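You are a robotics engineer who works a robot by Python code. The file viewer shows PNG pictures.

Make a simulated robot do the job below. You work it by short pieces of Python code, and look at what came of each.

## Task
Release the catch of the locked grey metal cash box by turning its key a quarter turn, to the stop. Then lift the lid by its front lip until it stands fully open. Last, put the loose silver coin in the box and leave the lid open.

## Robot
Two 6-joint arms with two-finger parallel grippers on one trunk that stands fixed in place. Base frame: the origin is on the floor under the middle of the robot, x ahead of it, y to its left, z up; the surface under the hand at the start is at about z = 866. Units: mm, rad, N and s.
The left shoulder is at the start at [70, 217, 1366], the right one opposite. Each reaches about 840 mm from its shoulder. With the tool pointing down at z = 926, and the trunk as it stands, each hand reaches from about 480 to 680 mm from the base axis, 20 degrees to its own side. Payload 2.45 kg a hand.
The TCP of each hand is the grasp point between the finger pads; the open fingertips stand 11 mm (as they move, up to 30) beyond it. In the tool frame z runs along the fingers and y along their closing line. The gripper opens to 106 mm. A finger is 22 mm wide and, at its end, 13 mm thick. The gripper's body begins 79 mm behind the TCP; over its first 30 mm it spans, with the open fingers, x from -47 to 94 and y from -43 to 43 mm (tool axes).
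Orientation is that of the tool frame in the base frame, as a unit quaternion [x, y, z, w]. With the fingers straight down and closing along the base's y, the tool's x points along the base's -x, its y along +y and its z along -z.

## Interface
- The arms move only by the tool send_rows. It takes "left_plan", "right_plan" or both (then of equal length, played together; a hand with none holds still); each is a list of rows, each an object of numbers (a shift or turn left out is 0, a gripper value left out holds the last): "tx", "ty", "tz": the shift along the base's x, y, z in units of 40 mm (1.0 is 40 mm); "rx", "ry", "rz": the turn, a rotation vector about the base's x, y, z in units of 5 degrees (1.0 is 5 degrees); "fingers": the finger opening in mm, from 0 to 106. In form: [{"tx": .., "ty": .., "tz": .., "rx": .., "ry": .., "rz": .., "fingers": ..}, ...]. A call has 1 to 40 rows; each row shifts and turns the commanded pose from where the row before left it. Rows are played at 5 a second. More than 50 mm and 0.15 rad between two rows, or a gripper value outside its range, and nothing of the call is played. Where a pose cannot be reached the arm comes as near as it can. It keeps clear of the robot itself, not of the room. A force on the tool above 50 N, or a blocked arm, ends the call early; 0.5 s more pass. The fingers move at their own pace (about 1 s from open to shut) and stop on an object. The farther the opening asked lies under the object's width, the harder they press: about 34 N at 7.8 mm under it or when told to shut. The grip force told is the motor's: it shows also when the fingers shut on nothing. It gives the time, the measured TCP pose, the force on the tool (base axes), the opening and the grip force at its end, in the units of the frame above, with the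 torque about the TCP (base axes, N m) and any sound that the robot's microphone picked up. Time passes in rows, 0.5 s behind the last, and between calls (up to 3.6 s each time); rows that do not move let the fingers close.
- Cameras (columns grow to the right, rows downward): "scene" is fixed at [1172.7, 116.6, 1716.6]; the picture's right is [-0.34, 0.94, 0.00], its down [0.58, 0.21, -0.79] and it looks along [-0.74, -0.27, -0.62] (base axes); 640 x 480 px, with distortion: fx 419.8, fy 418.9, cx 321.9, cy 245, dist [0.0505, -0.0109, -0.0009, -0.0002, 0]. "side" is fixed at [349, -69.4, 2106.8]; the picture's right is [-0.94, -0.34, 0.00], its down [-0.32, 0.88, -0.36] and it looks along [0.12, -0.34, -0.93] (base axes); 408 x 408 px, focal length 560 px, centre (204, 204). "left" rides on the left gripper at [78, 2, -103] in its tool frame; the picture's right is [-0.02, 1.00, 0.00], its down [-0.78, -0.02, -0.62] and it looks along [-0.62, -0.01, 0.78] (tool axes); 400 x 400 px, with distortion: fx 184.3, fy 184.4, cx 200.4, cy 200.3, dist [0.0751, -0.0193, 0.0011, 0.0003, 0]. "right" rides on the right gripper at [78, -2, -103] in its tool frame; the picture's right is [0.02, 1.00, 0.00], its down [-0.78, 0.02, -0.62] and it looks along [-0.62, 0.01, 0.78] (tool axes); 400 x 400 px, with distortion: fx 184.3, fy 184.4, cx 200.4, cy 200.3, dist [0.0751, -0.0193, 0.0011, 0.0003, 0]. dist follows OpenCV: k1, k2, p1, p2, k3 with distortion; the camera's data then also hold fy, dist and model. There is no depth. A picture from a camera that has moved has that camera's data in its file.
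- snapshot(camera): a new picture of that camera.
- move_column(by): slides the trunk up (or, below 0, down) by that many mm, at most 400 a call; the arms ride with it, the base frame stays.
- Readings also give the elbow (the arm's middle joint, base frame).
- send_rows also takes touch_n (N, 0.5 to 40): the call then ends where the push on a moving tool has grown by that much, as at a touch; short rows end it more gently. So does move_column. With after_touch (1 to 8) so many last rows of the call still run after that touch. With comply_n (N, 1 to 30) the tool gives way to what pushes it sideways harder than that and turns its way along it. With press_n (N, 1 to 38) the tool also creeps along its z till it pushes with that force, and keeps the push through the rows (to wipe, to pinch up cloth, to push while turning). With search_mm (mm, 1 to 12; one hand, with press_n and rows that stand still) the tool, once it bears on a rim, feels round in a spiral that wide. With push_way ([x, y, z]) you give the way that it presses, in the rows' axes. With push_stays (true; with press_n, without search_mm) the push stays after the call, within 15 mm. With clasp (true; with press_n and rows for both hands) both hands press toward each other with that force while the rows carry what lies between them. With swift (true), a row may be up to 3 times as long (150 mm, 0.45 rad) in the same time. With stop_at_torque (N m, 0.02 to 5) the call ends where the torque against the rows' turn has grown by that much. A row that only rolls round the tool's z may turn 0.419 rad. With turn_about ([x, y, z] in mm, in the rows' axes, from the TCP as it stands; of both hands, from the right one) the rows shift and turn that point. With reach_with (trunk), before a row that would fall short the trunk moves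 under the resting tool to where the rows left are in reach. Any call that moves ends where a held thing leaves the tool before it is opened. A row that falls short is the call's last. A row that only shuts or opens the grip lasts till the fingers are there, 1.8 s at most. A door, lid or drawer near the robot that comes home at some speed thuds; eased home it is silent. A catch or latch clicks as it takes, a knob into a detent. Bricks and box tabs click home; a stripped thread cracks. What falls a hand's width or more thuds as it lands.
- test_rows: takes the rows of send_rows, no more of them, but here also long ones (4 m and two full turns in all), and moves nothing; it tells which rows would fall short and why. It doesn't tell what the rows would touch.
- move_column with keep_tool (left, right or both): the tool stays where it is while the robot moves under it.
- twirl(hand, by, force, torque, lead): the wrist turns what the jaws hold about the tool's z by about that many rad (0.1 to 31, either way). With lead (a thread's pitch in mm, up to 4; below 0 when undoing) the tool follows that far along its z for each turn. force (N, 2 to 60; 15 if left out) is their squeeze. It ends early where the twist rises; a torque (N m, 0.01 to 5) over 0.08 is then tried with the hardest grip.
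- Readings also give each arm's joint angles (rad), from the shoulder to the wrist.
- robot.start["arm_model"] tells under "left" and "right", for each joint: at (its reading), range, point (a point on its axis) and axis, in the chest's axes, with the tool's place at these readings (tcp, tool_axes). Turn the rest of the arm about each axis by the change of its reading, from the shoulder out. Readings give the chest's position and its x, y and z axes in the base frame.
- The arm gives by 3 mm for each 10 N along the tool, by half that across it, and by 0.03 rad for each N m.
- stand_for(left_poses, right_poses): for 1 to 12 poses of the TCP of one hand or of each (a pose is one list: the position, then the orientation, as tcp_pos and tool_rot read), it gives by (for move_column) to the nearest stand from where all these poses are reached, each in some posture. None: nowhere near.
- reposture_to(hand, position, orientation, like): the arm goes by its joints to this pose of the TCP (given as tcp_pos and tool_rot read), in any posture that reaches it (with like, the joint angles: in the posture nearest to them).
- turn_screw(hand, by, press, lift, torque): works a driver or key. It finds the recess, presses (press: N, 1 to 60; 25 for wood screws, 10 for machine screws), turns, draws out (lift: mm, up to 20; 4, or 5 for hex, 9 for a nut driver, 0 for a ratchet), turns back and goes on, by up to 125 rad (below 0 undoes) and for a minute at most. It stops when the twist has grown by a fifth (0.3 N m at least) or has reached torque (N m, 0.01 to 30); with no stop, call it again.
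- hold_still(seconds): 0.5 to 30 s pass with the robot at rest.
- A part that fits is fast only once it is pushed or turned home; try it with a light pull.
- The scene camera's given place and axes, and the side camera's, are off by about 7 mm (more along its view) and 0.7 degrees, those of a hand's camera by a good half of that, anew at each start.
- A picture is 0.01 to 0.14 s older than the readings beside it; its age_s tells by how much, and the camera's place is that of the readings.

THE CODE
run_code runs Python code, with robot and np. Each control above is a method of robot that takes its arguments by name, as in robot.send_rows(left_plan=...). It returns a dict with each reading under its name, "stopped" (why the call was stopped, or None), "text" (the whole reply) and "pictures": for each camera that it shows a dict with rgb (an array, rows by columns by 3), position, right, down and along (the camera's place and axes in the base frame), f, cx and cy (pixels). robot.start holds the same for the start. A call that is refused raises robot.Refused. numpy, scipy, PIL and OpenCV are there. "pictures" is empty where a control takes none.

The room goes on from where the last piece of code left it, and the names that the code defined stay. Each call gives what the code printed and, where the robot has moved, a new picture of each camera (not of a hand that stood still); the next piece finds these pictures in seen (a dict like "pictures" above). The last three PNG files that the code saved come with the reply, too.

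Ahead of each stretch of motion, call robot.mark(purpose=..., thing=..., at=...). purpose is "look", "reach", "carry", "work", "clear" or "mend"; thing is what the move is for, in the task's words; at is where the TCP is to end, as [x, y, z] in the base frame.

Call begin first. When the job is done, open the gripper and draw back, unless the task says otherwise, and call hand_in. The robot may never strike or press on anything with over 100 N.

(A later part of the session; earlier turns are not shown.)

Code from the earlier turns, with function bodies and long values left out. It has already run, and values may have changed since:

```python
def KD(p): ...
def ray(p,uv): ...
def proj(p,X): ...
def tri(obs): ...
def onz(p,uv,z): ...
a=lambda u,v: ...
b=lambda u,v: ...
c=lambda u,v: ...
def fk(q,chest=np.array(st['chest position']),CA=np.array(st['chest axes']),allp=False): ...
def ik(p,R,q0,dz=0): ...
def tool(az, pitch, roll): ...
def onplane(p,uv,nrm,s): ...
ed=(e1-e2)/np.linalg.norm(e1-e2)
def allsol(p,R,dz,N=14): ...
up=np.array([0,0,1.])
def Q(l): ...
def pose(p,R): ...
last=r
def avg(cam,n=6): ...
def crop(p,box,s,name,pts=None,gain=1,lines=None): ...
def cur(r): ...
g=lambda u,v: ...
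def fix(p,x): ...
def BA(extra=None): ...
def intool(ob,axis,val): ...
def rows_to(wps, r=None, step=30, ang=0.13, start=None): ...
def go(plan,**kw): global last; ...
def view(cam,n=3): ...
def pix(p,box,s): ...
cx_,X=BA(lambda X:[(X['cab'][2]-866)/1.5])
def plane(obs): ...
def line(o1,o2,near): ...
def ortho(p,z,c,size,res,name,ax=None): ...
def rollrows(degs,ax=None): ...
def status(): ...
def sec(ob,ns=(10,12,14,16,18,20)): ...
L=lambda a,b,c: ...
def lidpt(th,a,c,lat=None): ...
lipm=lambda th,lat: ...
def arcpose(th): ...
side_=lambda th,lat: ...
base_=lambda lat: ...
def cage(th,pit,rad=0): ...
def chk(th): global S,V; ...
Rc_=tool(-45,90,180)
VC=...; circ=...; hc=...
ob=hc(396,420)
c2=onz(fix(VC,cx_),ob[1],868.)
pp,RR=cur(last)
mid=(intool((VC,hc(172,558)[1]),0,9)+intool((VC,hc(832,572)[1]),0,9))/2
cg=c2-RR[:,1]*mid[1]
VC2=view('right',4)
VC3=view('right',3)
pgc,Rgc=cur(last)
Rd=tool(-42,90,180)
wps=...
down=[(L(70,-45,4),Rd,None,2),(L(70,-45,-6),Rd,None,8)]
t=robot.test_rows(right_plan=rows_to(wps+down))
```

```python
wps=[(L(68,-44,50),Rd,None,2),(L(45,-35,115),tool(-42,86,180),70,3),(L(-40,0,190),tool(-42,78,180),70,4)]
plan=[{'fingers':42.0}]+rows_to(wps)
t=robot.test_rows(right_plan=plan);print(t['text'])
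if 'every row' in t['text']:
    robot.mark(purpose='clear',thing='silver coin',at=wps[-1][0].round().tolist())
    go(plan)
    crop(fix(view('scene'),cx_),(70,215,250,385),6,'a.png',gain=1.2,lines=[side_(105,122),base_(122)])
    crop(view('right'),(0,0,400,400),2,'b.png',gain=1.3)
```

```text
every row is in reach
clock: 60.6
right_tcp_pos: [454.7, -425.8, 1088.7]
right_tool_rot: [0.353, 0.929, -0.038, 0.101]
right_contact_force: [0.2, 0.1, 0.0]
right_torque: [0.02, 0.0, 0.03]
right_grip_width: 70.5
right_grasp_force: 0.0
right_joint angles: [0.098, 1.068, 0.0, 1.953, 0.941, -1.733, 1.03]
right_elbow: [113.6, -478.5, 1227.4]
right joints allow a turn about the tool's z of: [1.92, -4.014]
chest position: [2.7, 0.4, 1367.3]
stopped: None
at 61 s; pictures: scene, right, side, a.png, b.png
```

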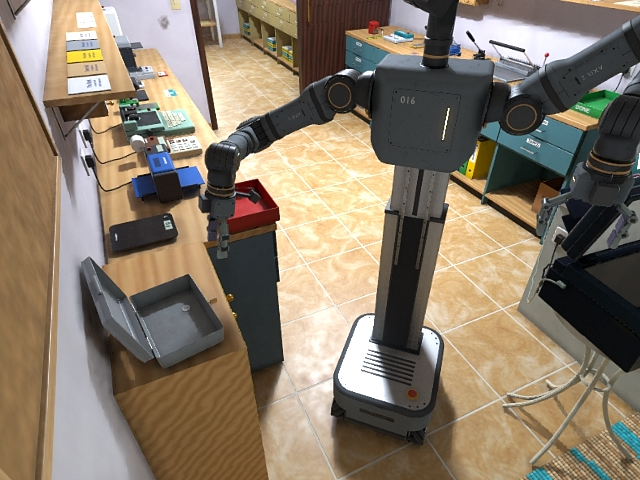

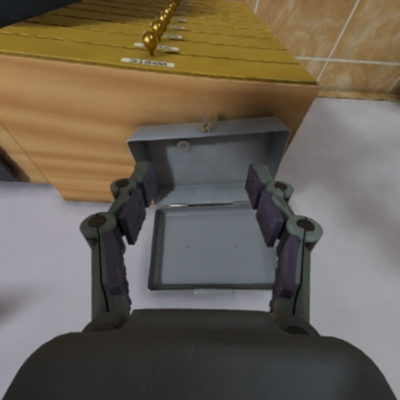

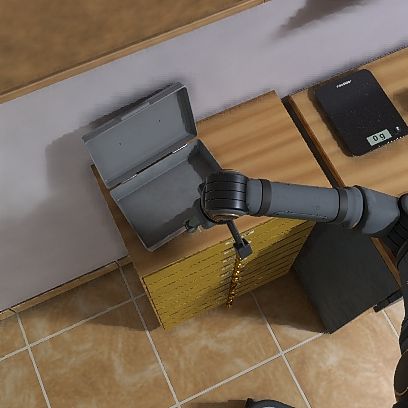

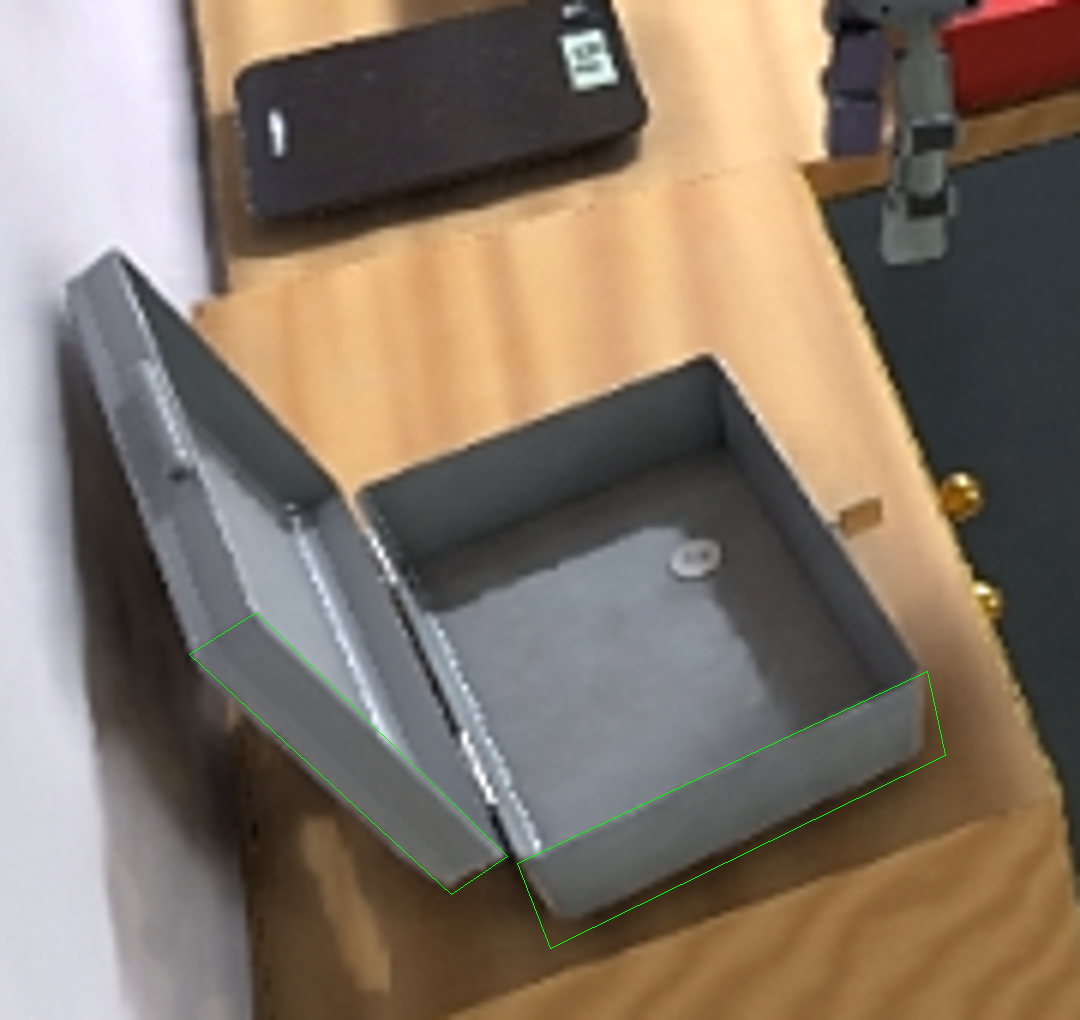

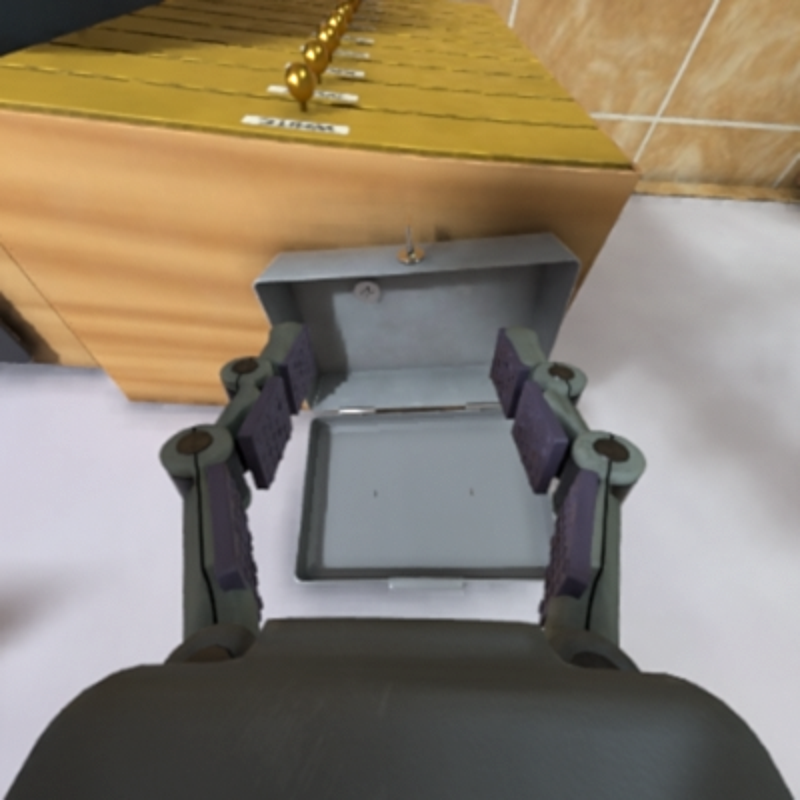

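Request:
hand_in()

```text
Handed in.
```

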